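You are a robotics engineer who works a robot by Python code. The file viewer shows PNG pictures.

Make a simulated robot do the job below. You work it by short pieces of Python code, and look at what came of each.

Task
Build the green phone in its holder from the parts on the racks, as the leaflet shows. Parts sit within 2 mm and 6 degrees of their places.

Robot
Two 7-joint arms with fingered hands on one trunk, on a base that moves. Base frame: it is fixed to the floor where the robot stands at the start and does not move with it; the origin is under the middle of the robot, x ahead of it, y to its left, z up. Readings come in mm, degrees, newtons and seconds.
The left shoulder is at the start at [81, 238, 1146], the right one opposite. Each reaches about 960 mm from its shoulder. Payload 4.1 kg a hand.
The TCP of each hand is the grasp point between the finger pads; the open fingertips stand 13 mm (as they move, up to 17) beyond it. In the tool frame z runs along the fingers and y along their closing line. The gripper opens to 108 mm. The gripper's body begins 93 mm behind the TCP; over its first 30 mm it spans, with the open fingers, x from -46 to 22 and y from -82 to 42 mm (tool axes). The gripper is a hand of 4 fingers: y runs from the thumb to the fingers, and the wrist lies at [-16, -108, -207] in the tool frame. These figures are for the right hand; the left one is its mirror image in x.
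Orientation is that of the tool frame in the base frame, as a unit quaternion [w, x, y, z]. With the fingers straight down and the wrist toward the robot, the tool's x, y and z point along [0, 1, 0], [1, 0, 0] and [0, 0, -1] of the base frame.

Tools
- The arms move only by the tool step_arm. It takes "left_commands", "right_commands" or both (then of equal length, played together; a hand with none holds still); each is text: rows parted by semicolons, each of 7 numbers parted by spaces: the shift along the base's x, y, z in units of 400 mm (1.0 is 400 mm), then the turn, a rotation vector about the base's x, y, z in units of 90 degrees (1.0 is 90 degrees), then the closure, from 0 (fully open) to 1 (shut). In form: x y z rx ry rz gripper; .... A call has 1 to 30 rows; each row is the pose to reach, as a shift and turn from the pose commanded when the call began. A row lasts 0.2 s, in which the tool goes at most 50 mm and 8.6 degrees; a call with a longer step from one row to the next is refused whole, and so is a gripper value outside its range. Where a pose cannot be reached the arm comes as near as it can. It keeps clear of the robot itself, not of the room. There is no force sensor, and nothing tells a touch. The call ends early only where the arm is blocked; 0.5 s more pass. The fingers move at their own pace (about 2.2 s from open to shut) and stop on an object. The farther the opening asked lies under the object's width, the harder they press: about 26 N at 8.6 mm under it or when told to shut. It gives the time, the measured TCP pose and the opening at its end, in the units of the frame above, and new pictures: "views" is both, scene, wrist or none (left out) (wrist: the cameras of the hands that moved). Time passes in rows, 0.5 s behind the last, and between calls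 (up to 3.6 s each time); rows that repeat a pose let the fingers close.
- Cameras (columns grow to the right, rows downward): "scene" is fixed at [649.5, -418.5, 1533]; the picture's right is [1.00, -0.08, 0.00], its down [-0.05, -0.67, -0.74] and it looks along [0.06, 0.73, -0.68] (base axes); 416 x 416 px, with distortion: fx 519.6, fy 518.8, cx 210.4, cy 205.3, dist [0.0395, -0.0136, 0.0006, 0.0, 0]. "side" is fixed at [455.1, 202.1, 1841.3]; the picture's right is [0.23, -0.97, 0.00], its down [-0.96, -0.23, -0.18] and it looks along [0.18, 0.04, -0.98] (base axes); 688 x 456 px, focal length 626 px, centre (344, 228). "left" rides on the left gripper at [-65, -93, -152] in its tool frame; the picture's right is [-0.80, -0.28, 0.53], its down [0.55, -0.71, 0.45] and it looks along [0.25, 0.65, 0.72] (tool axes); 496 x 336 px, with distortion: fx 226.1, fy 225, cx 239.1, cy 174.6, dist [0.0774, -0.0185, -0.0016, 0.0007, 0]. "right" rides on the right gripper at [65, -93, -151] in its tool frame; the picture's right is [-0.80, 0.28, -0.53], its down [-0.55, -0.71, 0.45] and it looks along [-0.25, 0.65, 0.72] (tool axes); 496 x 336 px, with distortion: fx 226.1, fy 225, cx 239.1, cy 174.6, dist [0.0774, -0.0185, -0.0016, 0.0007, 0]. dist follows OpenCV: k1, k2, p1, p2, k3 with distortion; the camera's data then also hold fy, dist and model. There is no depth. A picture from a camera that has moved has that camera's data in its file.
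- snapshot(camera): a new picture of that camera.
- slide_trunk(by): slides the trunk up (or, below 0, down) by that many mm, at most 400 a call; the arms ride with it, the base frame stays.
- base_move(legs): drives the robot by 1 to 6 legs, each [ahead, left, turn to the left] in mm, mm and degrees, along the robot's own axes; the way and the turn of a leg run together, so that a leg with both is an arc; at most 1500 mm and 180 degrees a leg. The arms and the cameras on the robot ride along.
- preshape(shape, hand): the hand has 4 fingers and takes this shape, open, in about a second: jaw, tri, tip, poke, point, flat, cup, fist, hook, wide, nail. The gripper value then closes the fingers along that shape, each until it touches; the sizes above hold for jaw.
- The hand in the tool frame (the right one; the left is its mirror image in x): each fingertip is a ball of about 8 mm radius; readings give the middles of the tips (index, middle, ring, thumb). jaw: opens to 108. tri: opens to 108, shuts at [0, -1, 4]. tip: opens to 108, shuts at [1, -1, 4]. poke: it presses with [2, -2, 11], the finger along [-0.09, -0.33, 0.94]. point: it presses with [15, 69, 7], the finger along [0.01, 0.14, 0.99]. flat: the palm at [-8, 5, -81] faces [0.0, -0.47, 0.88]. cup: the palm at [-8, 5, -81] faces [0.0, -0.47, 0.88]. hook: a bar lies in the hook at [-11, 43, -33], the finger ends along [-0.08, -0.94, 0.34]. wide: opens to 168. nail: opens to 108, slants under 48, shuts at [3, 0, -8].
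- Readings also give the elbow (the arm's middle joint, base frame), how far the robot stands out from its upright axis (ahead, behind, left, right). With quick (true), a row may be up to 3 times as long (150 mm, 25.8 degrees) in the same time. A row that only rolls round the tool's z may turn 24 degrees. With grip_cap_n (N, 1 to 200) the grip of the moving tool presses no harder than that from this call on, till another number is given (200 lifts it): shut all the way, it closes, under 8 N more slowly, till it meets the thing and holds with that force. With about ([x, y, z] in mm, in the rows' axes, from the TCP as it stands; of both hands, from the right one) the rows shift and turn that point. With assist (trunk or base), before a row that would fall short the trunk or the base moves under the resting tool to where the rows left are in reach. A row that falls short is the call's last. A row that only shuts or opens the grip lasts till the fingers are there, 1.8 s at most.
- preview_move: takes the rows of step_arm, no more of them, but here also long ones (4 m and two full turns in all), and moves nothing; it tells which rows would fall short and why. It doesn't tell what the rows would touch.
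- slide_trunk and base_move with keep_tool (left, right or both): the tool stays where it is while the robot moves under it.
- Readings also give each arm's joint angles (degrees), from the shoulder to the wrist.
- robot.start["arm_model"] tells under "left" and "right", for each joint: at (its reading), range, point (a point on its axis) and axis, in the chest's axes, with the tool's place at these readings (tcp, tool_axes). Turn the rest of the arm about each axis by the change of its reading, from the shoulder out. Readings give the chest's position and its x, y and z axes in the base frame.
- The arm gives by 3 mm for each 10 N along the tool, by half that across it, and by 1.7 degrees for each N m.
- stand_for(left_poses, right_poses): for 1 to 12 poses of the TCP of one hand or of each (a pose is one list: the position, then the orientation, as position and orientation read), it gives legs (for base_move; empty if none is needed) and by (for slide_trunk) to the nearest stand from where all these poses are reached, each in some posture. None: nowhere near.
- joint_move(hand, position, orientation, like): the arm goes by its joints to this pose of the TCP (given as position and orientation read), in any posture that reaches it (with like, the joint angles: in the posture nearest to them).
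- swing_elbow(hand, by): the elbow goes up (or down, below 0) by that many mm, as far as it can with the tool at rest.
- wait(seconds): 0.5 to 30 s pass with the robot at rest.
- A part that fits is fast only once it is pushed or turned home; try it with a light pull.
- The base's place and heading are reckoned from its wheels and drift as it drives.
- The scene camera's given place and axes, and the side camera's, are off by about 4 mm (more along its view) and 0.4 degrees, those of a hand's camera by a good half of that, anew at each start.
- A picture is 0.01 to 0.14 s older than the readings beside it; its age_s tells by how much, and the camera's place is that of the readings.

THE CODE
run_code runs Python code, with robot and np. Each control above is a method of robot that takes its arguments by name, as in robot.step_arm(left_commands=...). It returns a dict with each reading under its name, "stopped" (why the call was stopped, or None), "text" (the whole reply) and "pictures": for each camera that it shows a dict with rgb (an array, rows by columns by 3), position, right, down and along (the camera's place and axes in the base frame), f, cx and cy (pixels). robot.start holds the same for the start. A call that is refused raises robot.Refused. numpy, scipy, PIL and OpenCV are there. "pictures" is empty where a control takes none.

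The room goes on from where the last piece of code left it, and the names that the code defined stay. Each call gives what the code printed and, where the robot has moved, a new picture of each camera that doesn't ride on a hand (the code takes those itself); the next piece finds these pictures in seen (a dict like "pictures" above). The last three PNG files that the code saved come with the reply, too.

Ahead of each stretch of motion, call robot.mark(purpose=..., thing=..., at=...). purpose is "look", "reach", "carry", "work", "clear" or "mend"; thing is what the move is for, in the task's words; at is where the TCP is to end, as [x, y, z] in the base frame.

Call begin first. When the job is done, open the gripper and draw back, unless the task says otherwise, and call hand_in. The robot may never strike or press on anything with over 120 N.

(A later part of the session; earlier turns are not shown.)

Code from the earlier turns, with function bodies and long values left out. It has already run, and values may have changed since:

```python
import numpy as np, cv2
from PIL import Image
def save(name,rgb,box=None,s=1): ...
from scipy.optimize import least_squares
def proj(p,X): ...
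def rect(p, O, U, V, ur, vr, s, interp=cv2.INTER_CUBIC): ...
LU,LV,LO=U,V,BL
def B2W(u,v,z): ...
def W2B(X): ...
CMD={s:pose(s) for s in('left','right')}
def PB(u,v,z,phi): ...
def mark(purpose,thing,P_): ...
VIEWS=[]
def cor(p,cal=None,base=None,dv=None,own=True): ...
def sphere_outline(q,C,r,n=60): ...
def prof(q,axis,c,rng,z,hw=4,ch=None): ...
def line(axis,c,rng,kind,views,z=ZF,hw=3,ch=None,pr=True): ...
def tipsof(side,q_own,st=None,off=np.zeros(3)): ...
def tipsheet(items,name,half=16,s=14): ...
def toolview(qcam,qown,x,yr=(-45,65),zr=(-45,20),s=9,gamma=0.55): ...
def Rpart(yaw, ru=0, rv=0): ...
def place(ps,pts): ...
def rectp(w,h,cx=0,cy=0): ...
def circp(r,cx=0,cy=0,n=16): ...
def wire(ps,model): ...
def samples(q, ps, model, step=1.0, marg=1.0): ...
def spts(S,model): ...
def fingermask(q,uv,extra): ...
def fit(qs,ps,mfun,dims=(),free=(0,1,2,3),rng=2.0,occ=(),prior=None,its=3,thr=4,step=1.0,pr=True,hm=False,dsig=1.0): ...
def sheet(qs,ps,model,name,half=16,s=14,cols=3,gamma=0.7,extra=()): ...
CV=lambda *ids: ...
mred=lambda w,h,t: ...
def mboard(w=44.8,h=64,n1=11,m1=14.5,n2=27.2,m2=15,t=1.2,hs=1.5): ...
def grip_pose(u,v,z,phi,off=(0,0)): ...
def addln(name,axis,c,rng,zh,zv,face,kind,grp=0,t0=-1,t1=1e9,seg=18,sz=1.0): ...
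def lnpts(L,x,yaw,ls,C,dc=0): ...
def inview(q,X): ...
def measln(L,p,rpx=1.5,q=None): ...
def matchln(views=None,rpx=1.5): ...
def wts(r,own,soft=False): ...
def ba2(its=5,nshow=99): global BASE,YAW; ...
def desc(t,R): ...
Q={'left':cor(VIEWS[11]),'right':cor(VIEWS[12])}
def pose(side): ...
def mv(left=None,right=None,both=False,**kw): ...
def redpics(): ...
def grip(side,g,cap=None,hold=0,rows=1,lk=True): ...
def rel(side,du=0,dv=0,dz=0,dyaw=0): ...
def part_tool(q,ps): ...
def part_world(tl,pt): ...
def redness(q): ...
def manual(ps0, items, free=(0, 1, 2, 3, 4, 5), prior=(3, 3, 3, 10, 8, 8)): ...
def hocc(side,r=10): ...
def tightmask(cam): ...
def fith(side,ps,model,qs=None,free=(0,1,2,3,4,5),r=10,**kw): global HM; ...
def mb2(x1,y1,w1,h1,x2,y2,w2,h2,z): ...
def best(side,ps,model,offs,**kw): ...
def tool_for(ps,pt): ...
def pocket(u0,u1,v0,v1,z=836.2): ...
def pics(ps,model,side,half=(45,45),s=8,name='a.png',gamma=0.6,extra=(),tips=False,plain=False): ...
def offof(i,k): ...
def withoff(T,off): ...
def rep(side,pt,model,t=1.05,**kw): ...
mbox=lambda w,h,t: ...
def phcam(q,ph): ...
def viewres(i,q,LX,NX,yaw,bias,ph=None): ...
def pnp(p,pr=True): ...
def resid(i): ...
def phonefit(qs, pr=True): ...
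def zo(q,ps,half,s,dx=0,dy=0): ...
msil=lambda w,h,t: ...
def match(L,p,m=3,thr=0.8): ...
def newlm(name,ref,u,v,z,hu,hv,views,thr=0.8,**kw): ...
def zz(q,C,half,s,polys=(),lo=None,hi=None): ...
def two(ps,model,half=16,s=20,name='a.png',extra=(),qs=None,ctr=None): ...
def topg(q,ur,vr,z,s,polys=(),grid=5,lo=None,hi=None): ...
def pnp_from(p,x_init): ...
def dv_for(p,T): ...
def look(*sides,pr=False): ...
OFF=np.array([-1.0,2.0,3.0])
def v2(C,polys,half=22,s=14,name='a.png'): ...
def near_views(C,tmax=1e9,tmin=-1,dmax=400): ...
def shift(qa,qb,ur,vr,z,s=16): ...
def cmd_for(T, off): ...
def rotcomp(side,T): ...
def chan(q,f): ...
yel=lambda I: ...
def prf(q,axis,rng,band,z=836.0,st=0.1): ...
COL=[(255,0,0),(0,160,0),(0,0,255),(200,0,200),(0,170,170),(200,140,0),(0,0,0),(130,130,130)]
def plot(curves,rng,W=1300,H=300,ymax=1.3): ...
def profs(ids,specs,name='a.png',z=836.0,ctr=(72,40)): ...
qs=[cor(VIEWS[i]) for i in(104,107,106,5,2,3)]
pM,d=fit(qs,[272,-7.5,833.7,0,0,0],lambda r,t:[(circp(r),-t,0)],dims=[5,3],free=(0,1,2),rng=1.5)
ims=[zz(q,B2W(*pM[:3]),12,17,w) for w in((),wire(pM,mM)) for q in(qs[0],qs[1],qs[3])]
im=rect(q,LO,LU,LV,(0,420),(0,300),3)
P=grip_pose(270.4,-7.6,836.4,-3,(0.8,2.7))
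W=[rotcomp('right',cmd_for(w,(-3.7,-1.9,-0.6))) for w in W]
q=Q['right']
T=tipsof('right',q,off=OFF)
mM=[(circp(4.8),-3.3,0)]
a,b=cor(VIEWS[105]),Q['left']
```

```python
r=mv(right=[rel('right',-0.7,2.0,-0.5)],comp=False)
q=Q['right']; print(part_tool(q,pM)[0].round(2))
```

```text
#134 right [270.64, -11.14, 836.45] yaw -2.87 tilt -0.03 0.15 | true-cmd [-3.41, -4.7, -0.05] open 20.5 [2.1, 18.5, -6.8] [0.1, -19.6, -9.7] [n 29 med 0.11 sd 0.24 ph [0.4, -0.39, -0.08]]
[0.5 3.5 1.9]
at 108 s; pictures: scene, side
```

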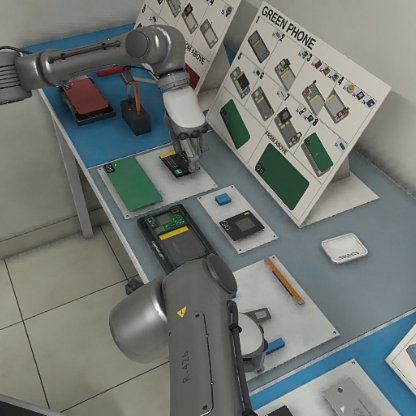

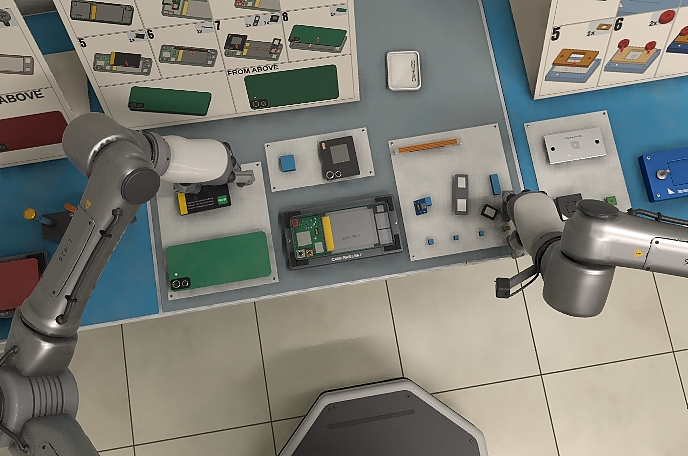

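```python
r=grip('right',1.0,cap=4.5,lk=False); look('right')
q=Q['right']; T=tipsof('right',q,off=OFF)
im1=np.hstack([zz(q,B2W(*pM[:3]),24,12,w) for w in((),wire(pM,mM)+[(sphere_outline(q,T[k],7.5),(0,255,255)) for k in(0,3)])])
mark('carry','coin motor',B2W(73,55,846.5))
r=mv(right=[rel('right',0,0,22)],vmax=8,comp=False)
q=Q['right']; T=tipsof('right',q,off=OFF)
t,R=q['tool']; ps1=np.r_[W2B(t+R@[1,3,2]),0,0,0]
im2=np.hstack([zz(q,B2W(*ps1[:3]),24,12,w) for w in((),wire(ps1,mM)+[(sphere_outline(q,T[k],7.5),(0,255,255)) for k in(0,3)])])
Image.fromarray(np.vstack([im1,im2])).save('a.png')
```

```text
#135 right [270.4, -10.76, 836.82] yaw -2.83 tilt -0.09 0.14 | true-cmd [-3.66, -4.32, 0.32] open 3.4 [3.1, 9.6, -7.1] [1.8, -9.6, -8.3] [n 30 med 0.15 sd 0.25 ph [0.4, -0.45, -0.11]]
#136 right [271.66, -7.98, 857.53] yaw -2.84 tilt -0.02 0.12 | true-cmd [-2.39, -1.55, -0.97] open 1.1 [3.1, 9.6, -7.1] [1.5, -10.6, -8.3] [n 35 med 0.06 sd 0.22 ph [0.4, -0.45, -0.11]]
at 111 s; pictures: scene, side, a.png
```

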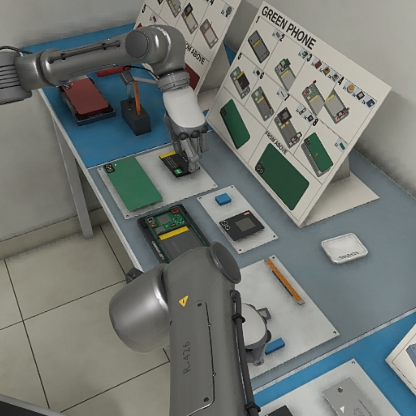

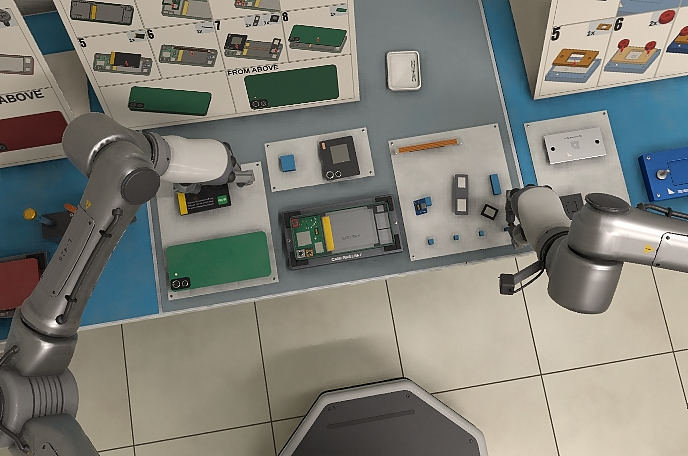

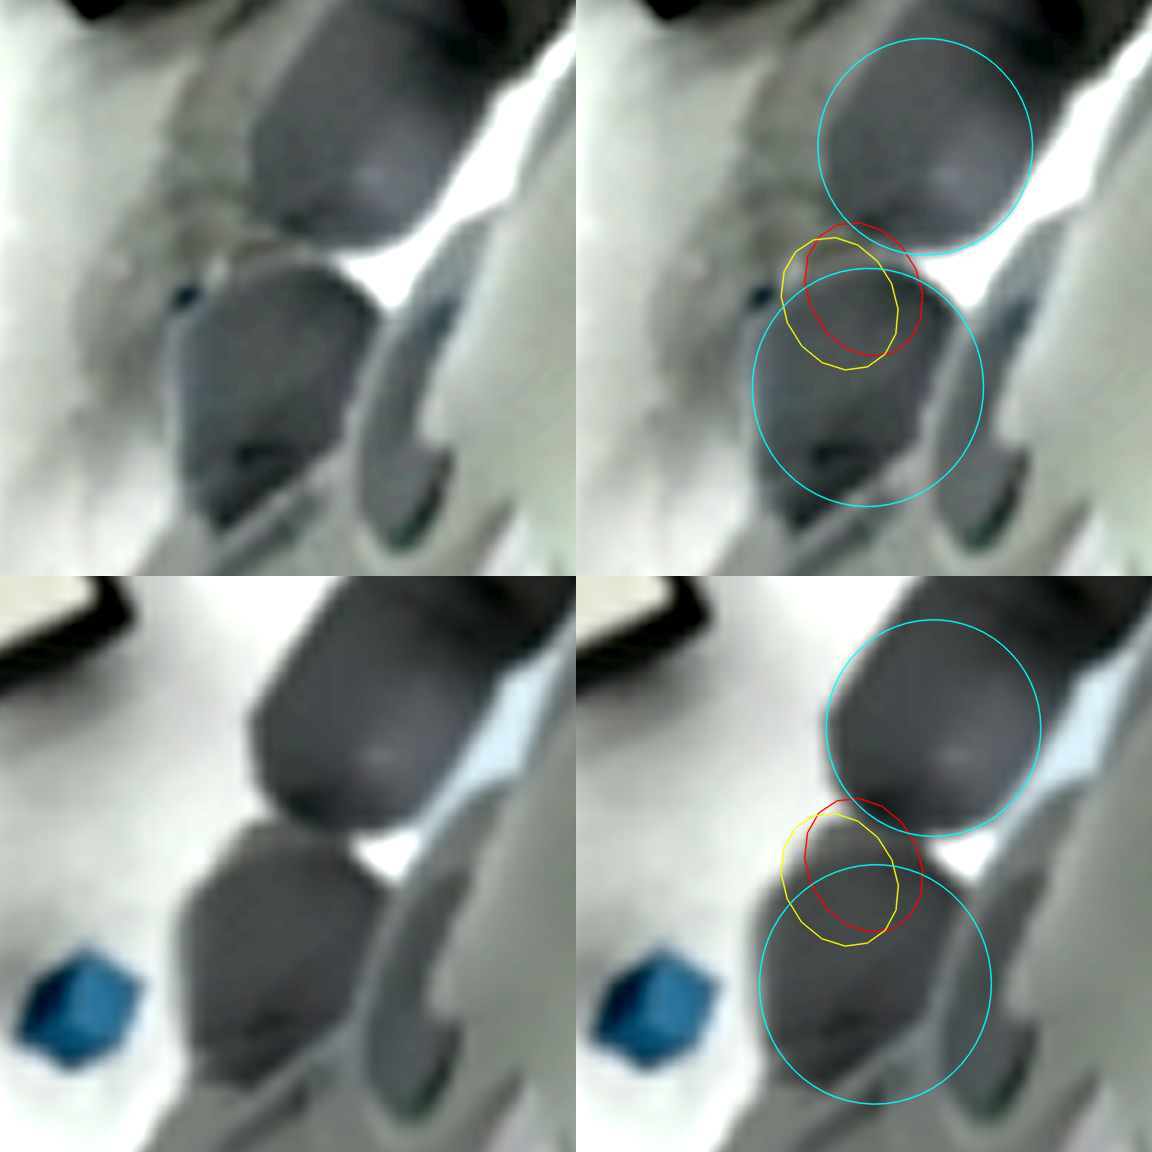

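```python
ptM=(np.array([0.8,1.8,2.0]),Q['right']['tool'][1].T@Rpart(-2.84,0,0))
T1=tool_for([71.7,58.0,848.5,-2.84,0,0],ptM); b=W2B(T1[0]); a=W2B(Q['right']['tool'][0])
W=[PB(a[0]-28,a[1]+9,868,-2.84),PB(170,25,873,-2.84),PB(b[0]+22,b[1]-6,867,-2.84),PB(b[0]+4,b[1]-1,860,-2.84),PB(b[0],b[1],855,-2.84),T1]
W=[rotcomp('right',cmd_for(w,(-3.3,-2.0,-0.8))) for w in W]
r=mv(right=W,vmax=30,both=True,comp=False)
psM=part_world(Q['right']['tool'],ptM); print(psM.round(2))
two(psM,mM,extra=[pocket(66.7,77.2,52.7,63.3,837)])
```

```text
#137 left [-180.77, 130.52, 864.78] yaw -89.91 tilt -0.07 -0.22 | true-cmd [-3.93, -0.62, -0.54] open 57.0 [0.0, 36.3, -3.3] [3.3, -37.6, -3.7] [n 53 med 0.07 sd 0.14 ph [0.18, -0.29, -0.02]]
#138 right [73.78, 55.81, 850.67] yaw -2.82 tilt 0.17 -0.09 | true-cmd [-1.94, -2.35, -0.62] open 1.0 [3.1, 9.6, -7.1] [1.5, -10.6, -8.3] [n 35 med 0.08 sd 0.23 ph [0.25, -0.15, 0.1]]
[ 73.1  57.6 848.7  -2.8   0.2  -0.2]
at 113 s; pictures: scene, side, a.png
```

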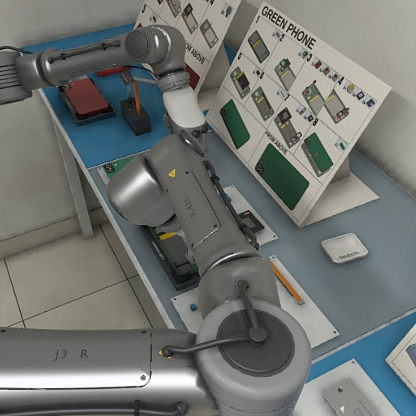

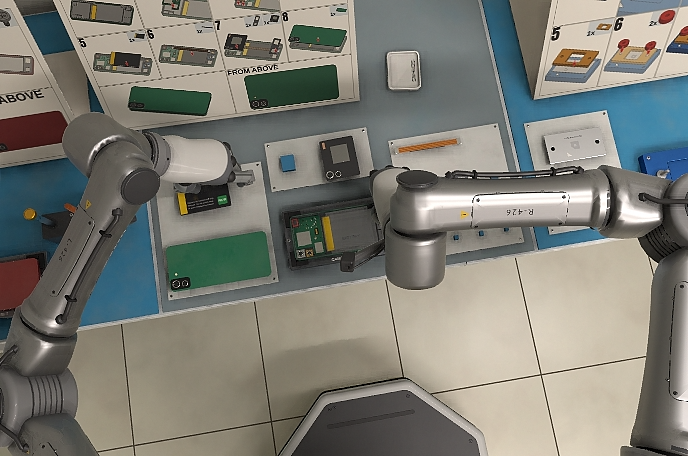

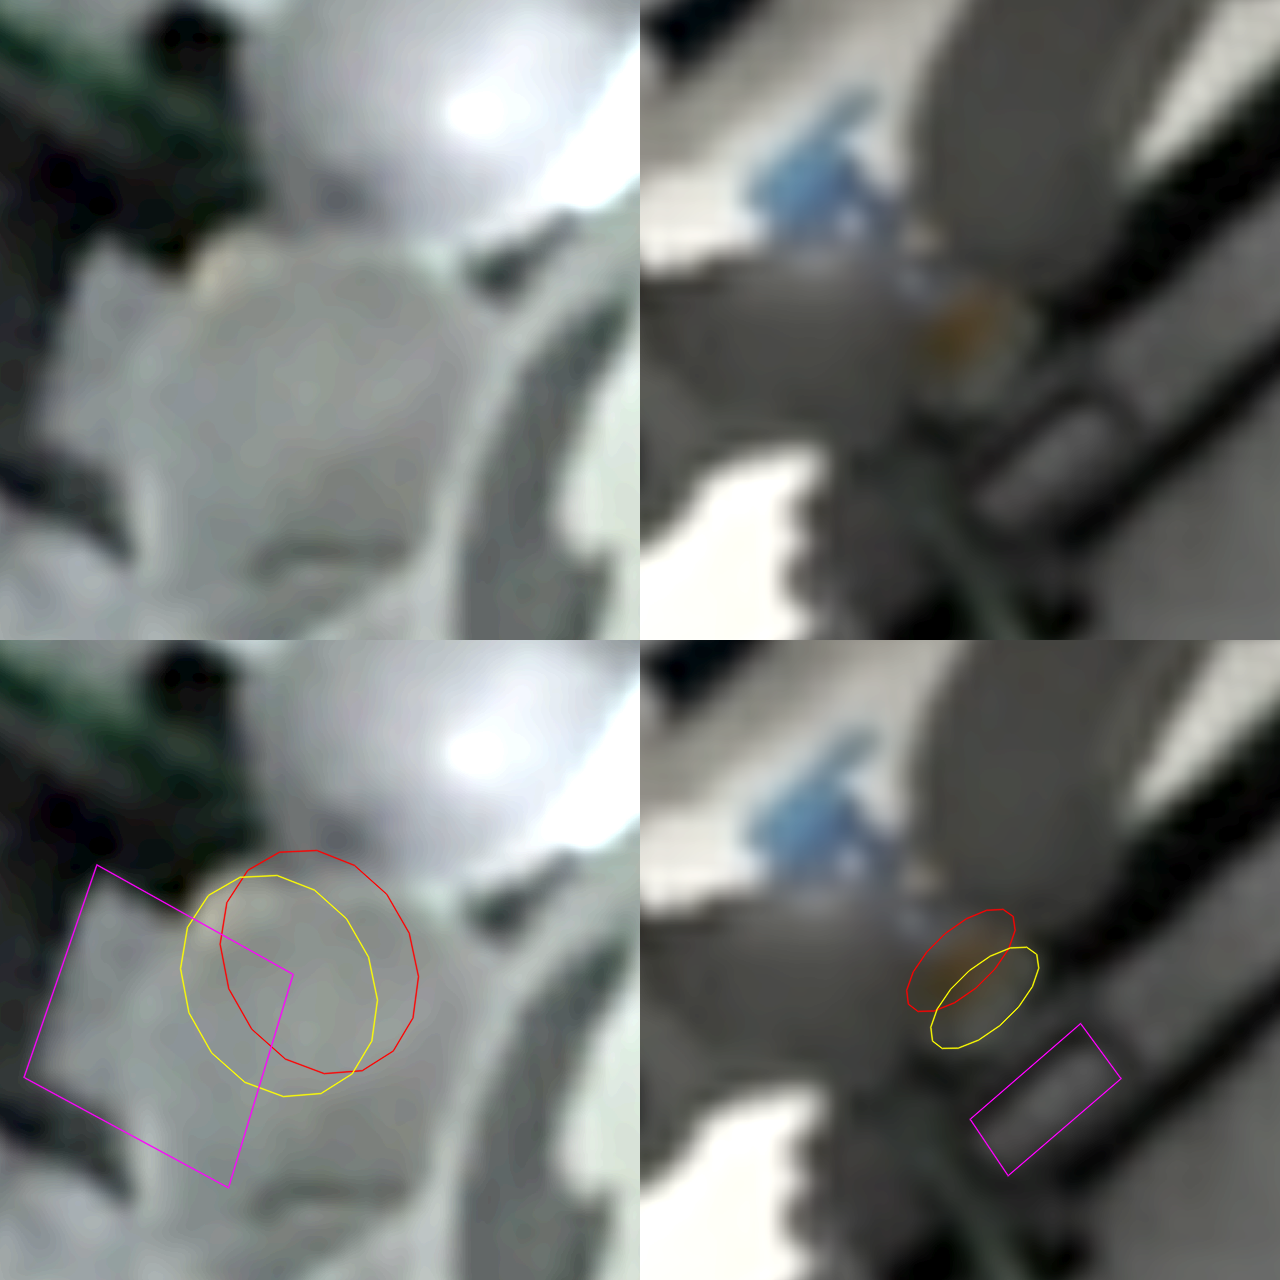

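```python
R_,L_=Q['right'],Q['left']
def blob(q,C,f,half=5,pw=2):
    c=proj(q,C)[0]; ys,xs=np.mgrid[int(c[1])-half:int(c[1])+half+2,int(c[0])-half:int(c[0])+half+2]
    g=f(q['rgb'].astype(float))[ys,xs]; g=np.clip(g-0.4*g.max(),0,None)**1; return np.array([(g*xs).sum(),(g*ys).sum()])/g.sum()
gl=blob(L_,B2W(*psM[:3]),lambda I:I[...,0]-I[...,2],half=3); print(gl,proj(L_,B2W(*psM[:3])))
zr=zo(R_,psM,(16,16),20)
def solveM(ps0,gl,pts,prior=(0.8,1.2,1.5)):
    ang=np.linspace(0,2*np.pi,180)
    def res(x):
        r=list((proj(L_,B2W(x[0],x[1],x[2]+0.1))[0]-gl)/0.25)
        P=np.vstack([proj(R_,np.array([B2W(x[0]+4.8*np.cos(a),x[1]+4.8*np.sin(a),x[2]-dz) for a in ang])) for dz in(0,3.3)]).astype(np.float32)
        H=cv2.convexHull(P*100)
        r+=[cv2.pointPolygonTest(H,(float(p[0]*100),float(p[1]*100)),True)/100/0.3 for p in pts]
        return np.r_[r,(x-ps0[:3])/np.array(prior)]
    s=least_squares(res,ps0[:3],diff_step=None,x_scale=1,jac=lambda x:np.array([(res(x+0.03*e)-res(x-0.03*e))/0.06 for e in np.eye(3)]).T); print(s.x.round(2),s.fun.round(1)); return np.r_[s.x,ps0[3:]]
pM=solveM(psM,gl,[zr(240,228),zr(205,250),zr(188,285)])
print(part_tool(R_,pM)[0].round(2))
profs((138,137),(('u',(54,90),(55.5,61)),('u',(54,90),(30,47)),('v',(40,72),(68,70.5)),('v',(-8,32),(63,68))),name='b.png')
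two(pM,mM,ctr=psM)
```

```text
[235.7  56.5] [[235.5  56. ]]
[ 73.1  57.9 847.9] [-0.7 -0.2 -0.3 -0.4  0.9  0.1  0.2 -0.5]
[0.7 2.  2.8]
at 113 s; pictures: b.png, a.png
```

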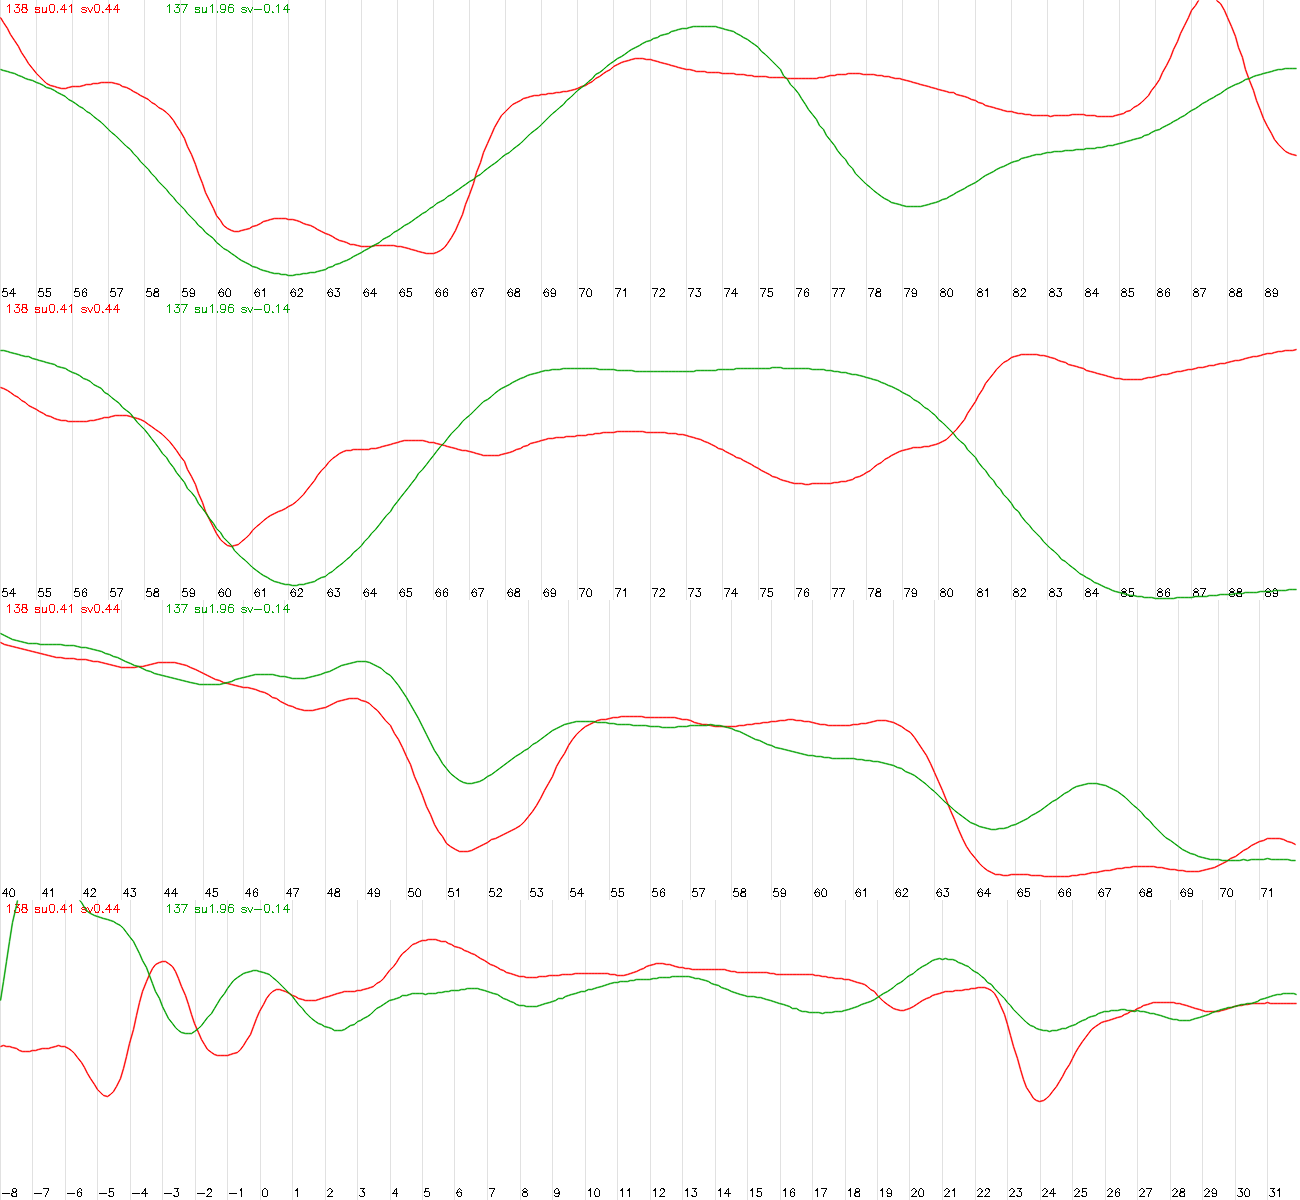

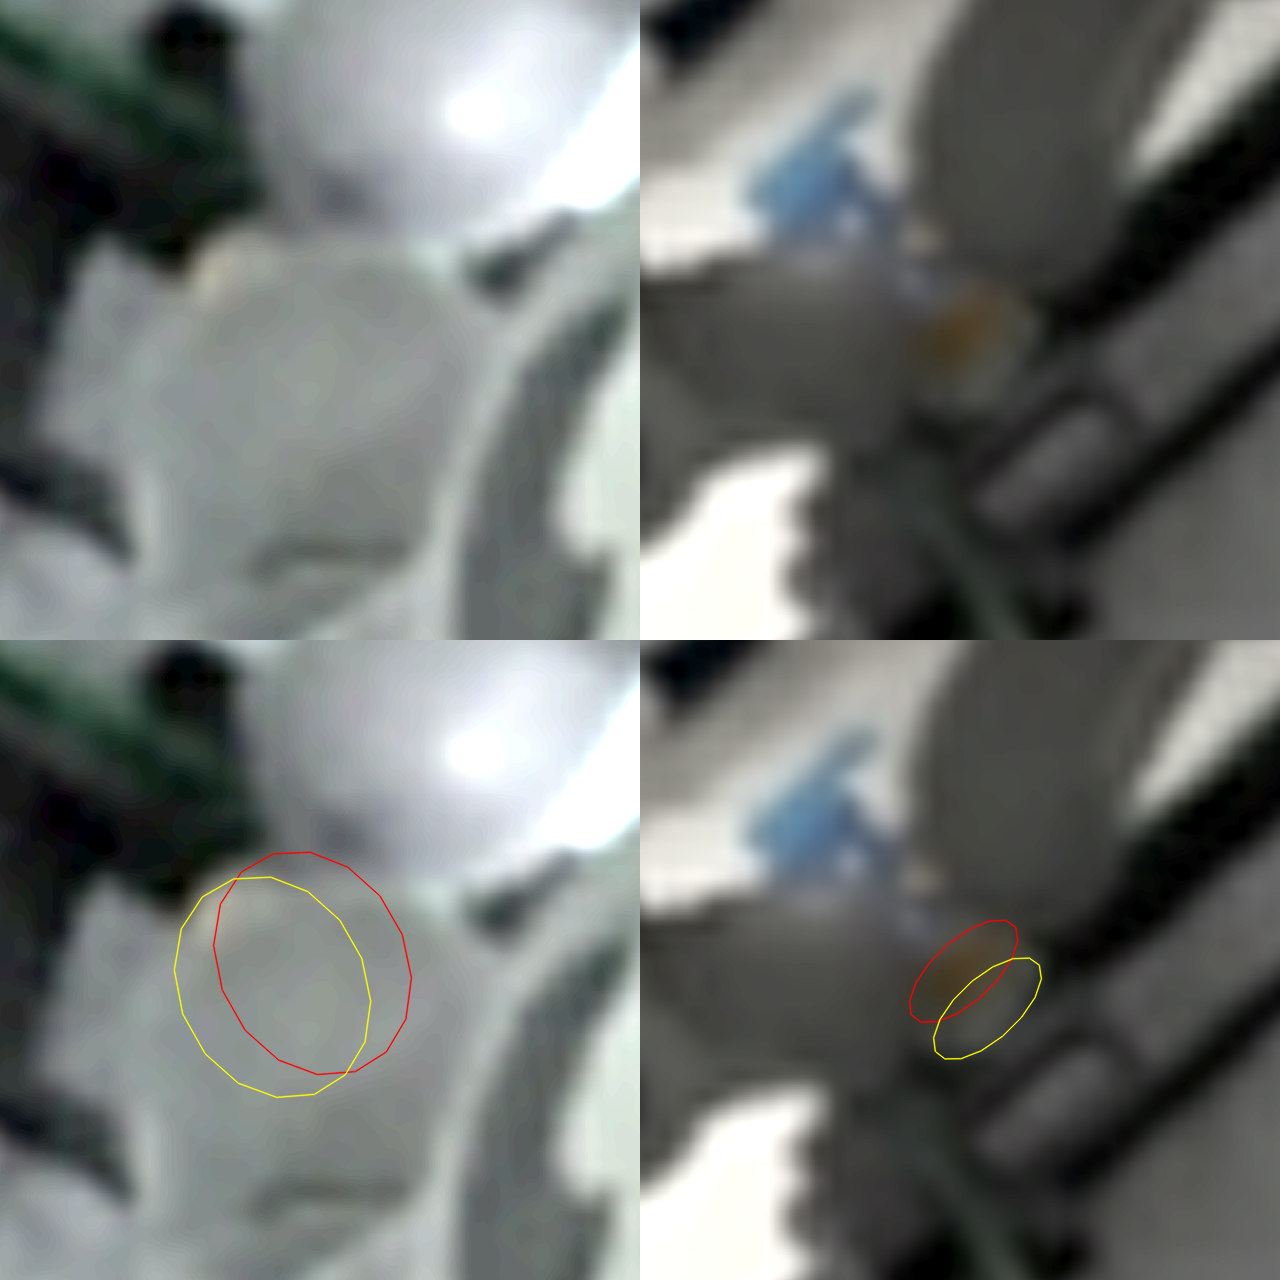

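```python
pM=np.array([73.15,58.0,847.9,-2.8,0,0]); ptM=part_tool(Q['right'],pM)
r=mv(right=[rel('right',-1.3,0.2,-3.8)],comp=False,both=True,vmax=3,nmin=2)
psM=part_world(Q['right']['tool'],ptM); print(psM.round(2))
two(psM,mM,extra=[pocket(66.6,77.1,52.6,63.2,837.3)])
```

```text
#139 left [-180.99, 130.55, 864.68] yaw -89.90 tilt -0.09 -0.24 | true-cmd [-4.14, -0.59, -0.65] open 57.0 [0.0, 36.3, -3.3] [3.3, -37.6, -3.7] [n 53 med 0.06 sd 0.14 ph [0.18, -0.28, 0.0]]
#140 right [72.79, 56.54, 847.08] yaw -2.79 tilt 0.17 0.05 | true-cmd [-1.62, -1.82, -0.42] open 1.0 [3.1, 9.6, -7.1] [1.5, -10.6, -8.3] [n 36 med 0.06 sd 0.22 ph [0.23, -0.15, 0.09]]
[ 72.2  58.7 844.3  -2.8   0.    0.1]
at 114 s; pictures: scene, side, a.png
```

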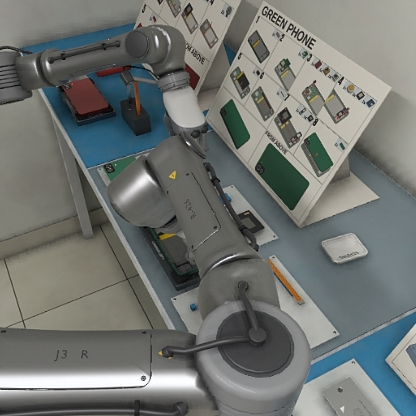

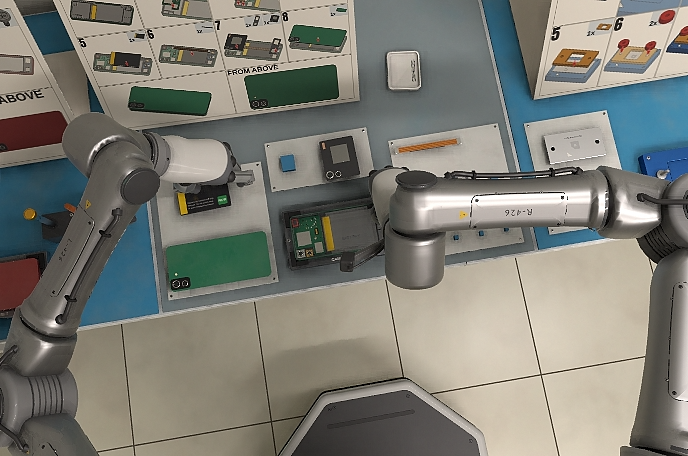

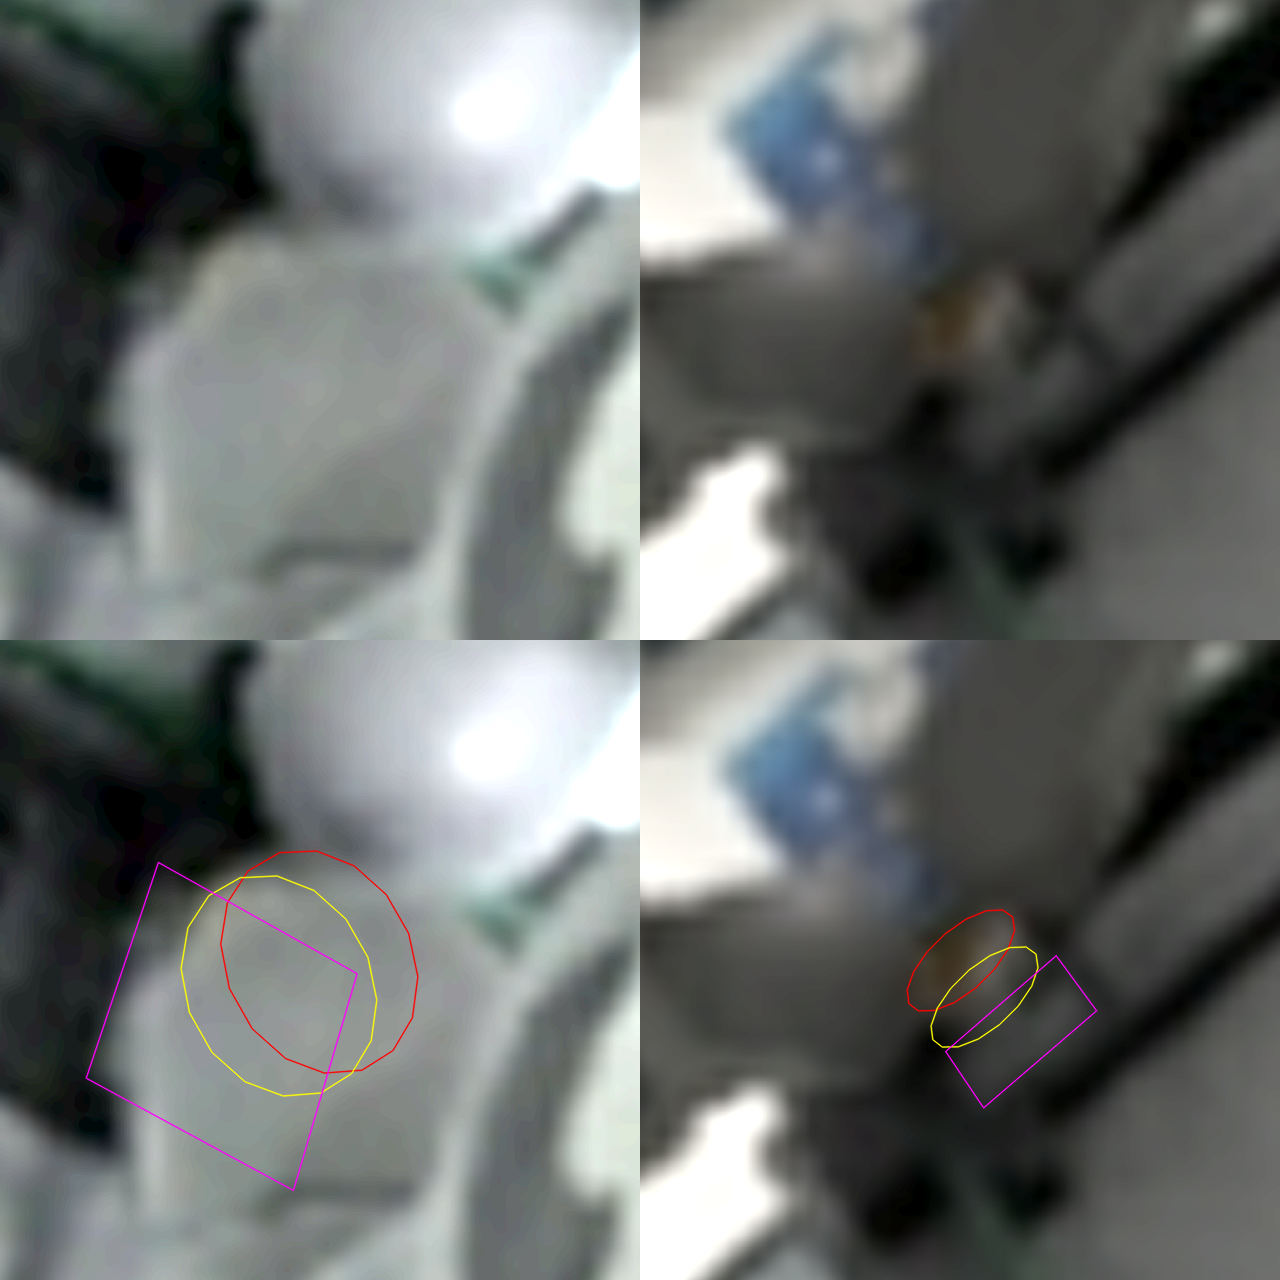

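```python
r=mv(right=[rel('right',-0.6,-0.9,-1.0)],comp=False,both=True,vmax=3,nmin=1)
psM=part_world(Q['right']['tool'],ptM); print(psM.round(2))
two(psM,mM,extra=[pocket(66.6,77.1,52.6,63.2,837.3)])
```

```text
#141 left [-180.88, 130.4, 864.77] yaw -89.89 tilt -0.05 -0.22 | true-cmd [-4.03, -0.73, -0.55] open 57.0 [0.0, 36.3, -3.3] [3.3, -37.6, -3.7] [n 53 med 0.07 sd 0.14 ph [0.11, -0.2, 0.03]]
#142 right [71.67, 56.03, 846.45] yaw -2.75 tilt 0.21 -0.01 | true-cmd [-2.14, -1.44, -0.05] open 1.2 [3.1, 9.6, -7.1] [1.5, -10.6, -8.3] [n 33 med 0.09 sd 0.24 ph [0.21, -0.15, 0.17]]
[ 71.   58.2 843.7  -2.7   0.    0.1]
at 115 s; pictures: scene, side, a.png
```

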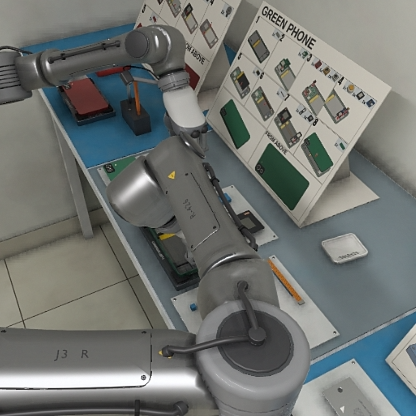

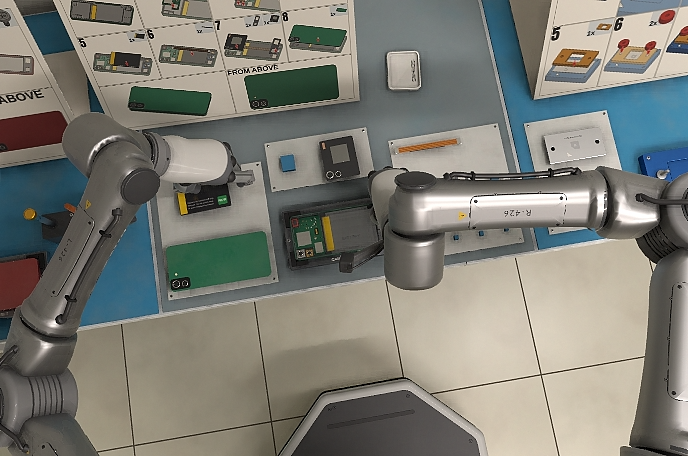

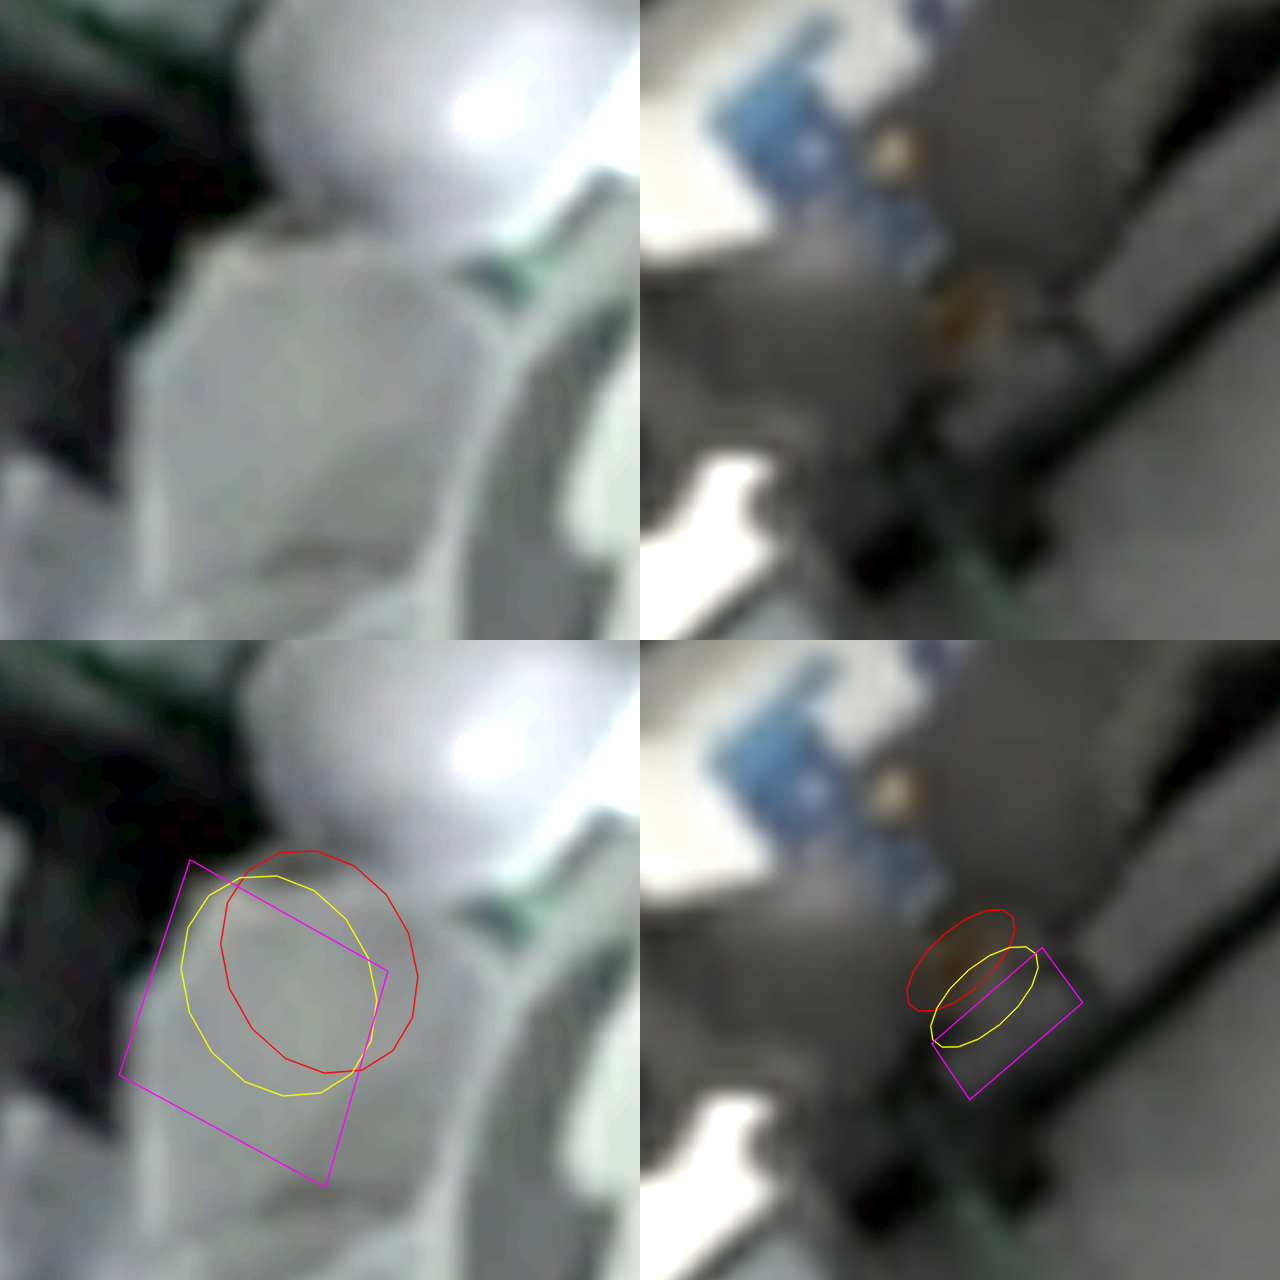

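```python
mark('clear','coin motor',CMD['right'][0]+[0,0,10])
r=grip('right',0.84)
pe=np.array([71.85,57.9,839.3,0,0,0])
two(pe,mM,extra=[pocket(66.6,77.1,52.6,63.2,837.3)])
```

```text
#143 left [-180.95, 130.6, 864.74] yaw -89.90 tilt -0.09 -0.24 | true-cmd [-4.1, -0.54, -0.59] open 57.0 [0.0, 36.3, -3.3] [3.3, -37.6, -3.7] [n 56 med 0.07 sd 0.14 ph [0.25, 0.04, 0.16]]
#144 right [71.47, 56.04, 845.64] yaw -2.77 tilt 0.20 0.03 | true-cmd [-2.35, -1.43, -0.86] open 19.4 [2.0, 17.9, -7.0] [0.8, -17.7, -8.7] [n 34 med 0.08 sd 0.23 ph [0.33, -0.15, 0.24]]
at 116 s; pictures: scene, side, a.png
```

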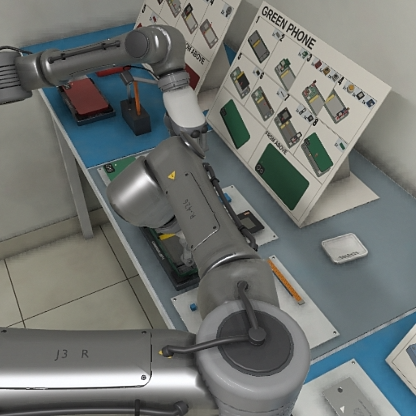

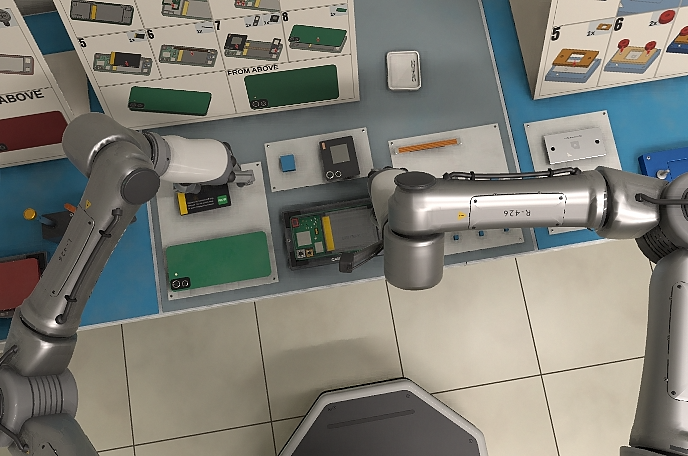

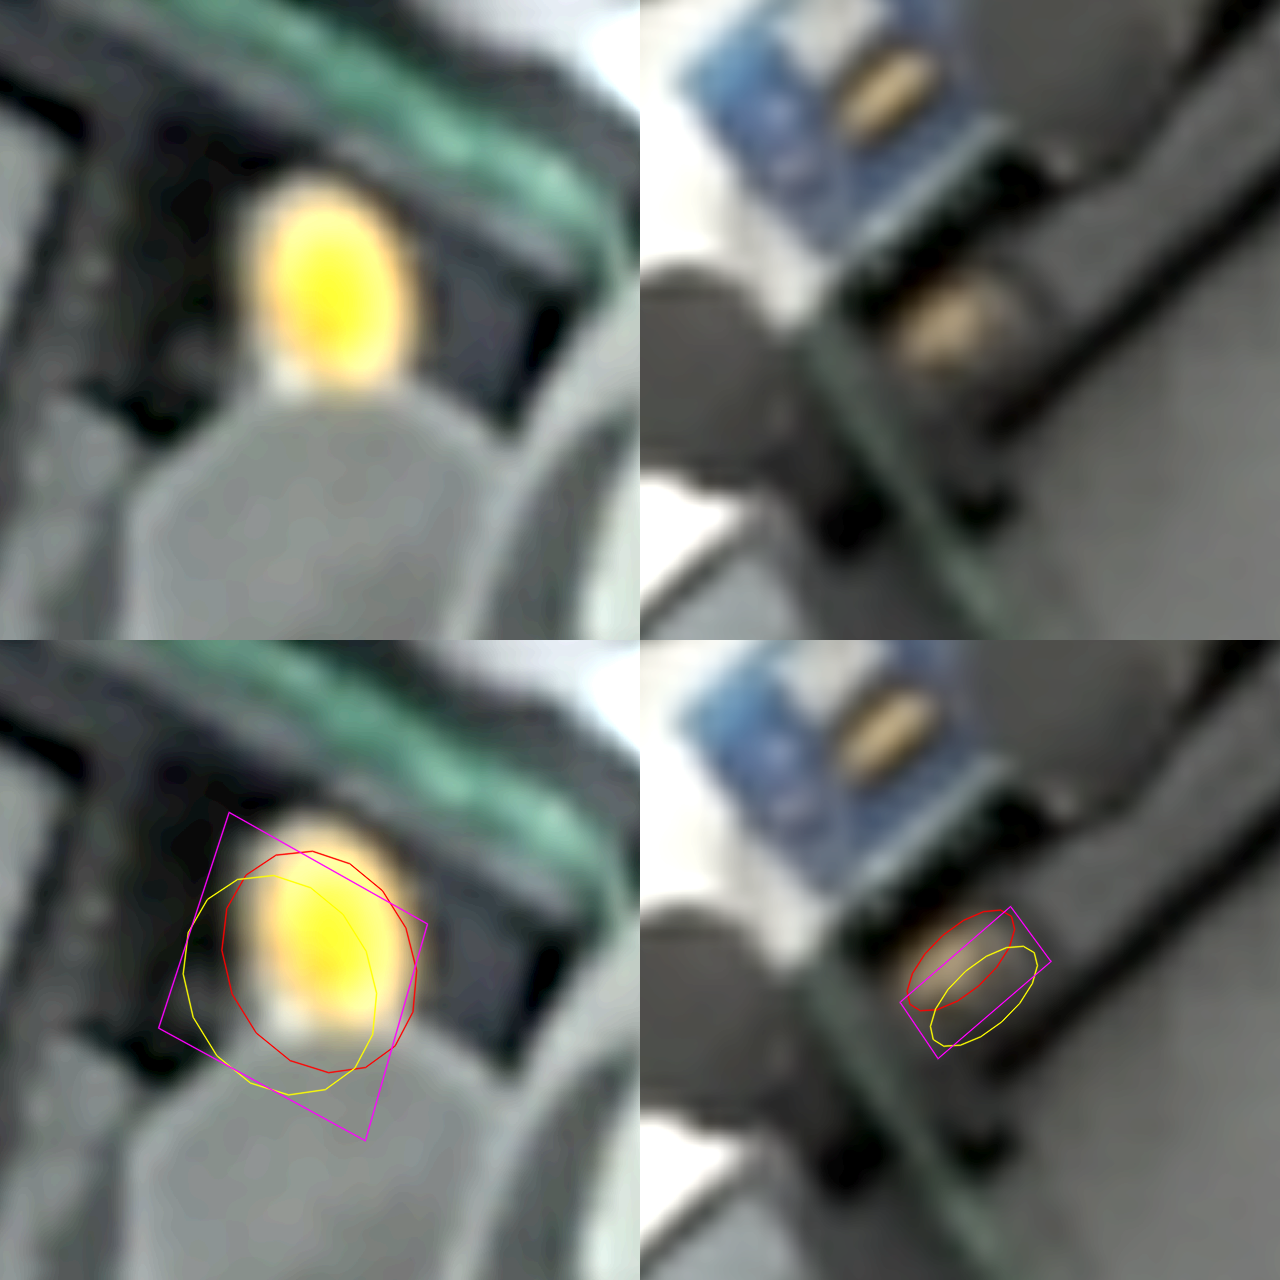

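```python
R_,L_=Q['right'],Q['left']
def circn(r,n=32): return [(r*np.cos(a),r*np.sin(a)) for a in np.linspace(0,2*np.pi,n,endpoint=False)]
qs=[chan(cor(VIEWS[i]),yel) for i in(133,134,104,107)]
p0_,d0=fit(qs,[270.4,-7.6,834.6,0,0,0],lambda r:[(circn(r),0,0)],dims=[3.8],free=(0,1,2),rng=1.5,step=0.5)
pm,_=fit([chan(R_,yel),chan(L_,lambda I:5*(I[...,0]-I[...,2])+10)],[72,59.2,840,0,10,5],lambda:[(circn(d0[0]),0,0)],free=(0,1,2,4,5),rng=1.5,step=0.5,occ=hocc('right',7.5),prior=[3,3,3,10,20,20])
two(pm,[(circn(d0[0]),0,0),(circn(4.8),-3.3,0)],ctr=pe)
profs((138,144,143),(('u',(54,90),(53.5,57)),('u',(54,90),(30,47)),('v',(40,72),(63,65.5)),('v',(-8,32),(63,68))),name='b.png')
```

```text
pose [270.25, -7.86, 834.91, 0.0, 0.0, 0.0] dims [3.12] sd [0.12, 0.11, 0.17, 0.03] | n,med px [(133, 32, 0.13), (134, 32, 0.11), (104, 32, 0.09), (107, 32, 0.06)]
pose [71.89, 59.21, 839.83, 0.0, -1.37, -5.36] dims [] sd [0.14, 0.1, 0.14, 2.42, 2.7] | n,med px [(144, 32, 0.22), (143, 32, 0.15)]
at 116 s; pictures: a.png, b.png
```

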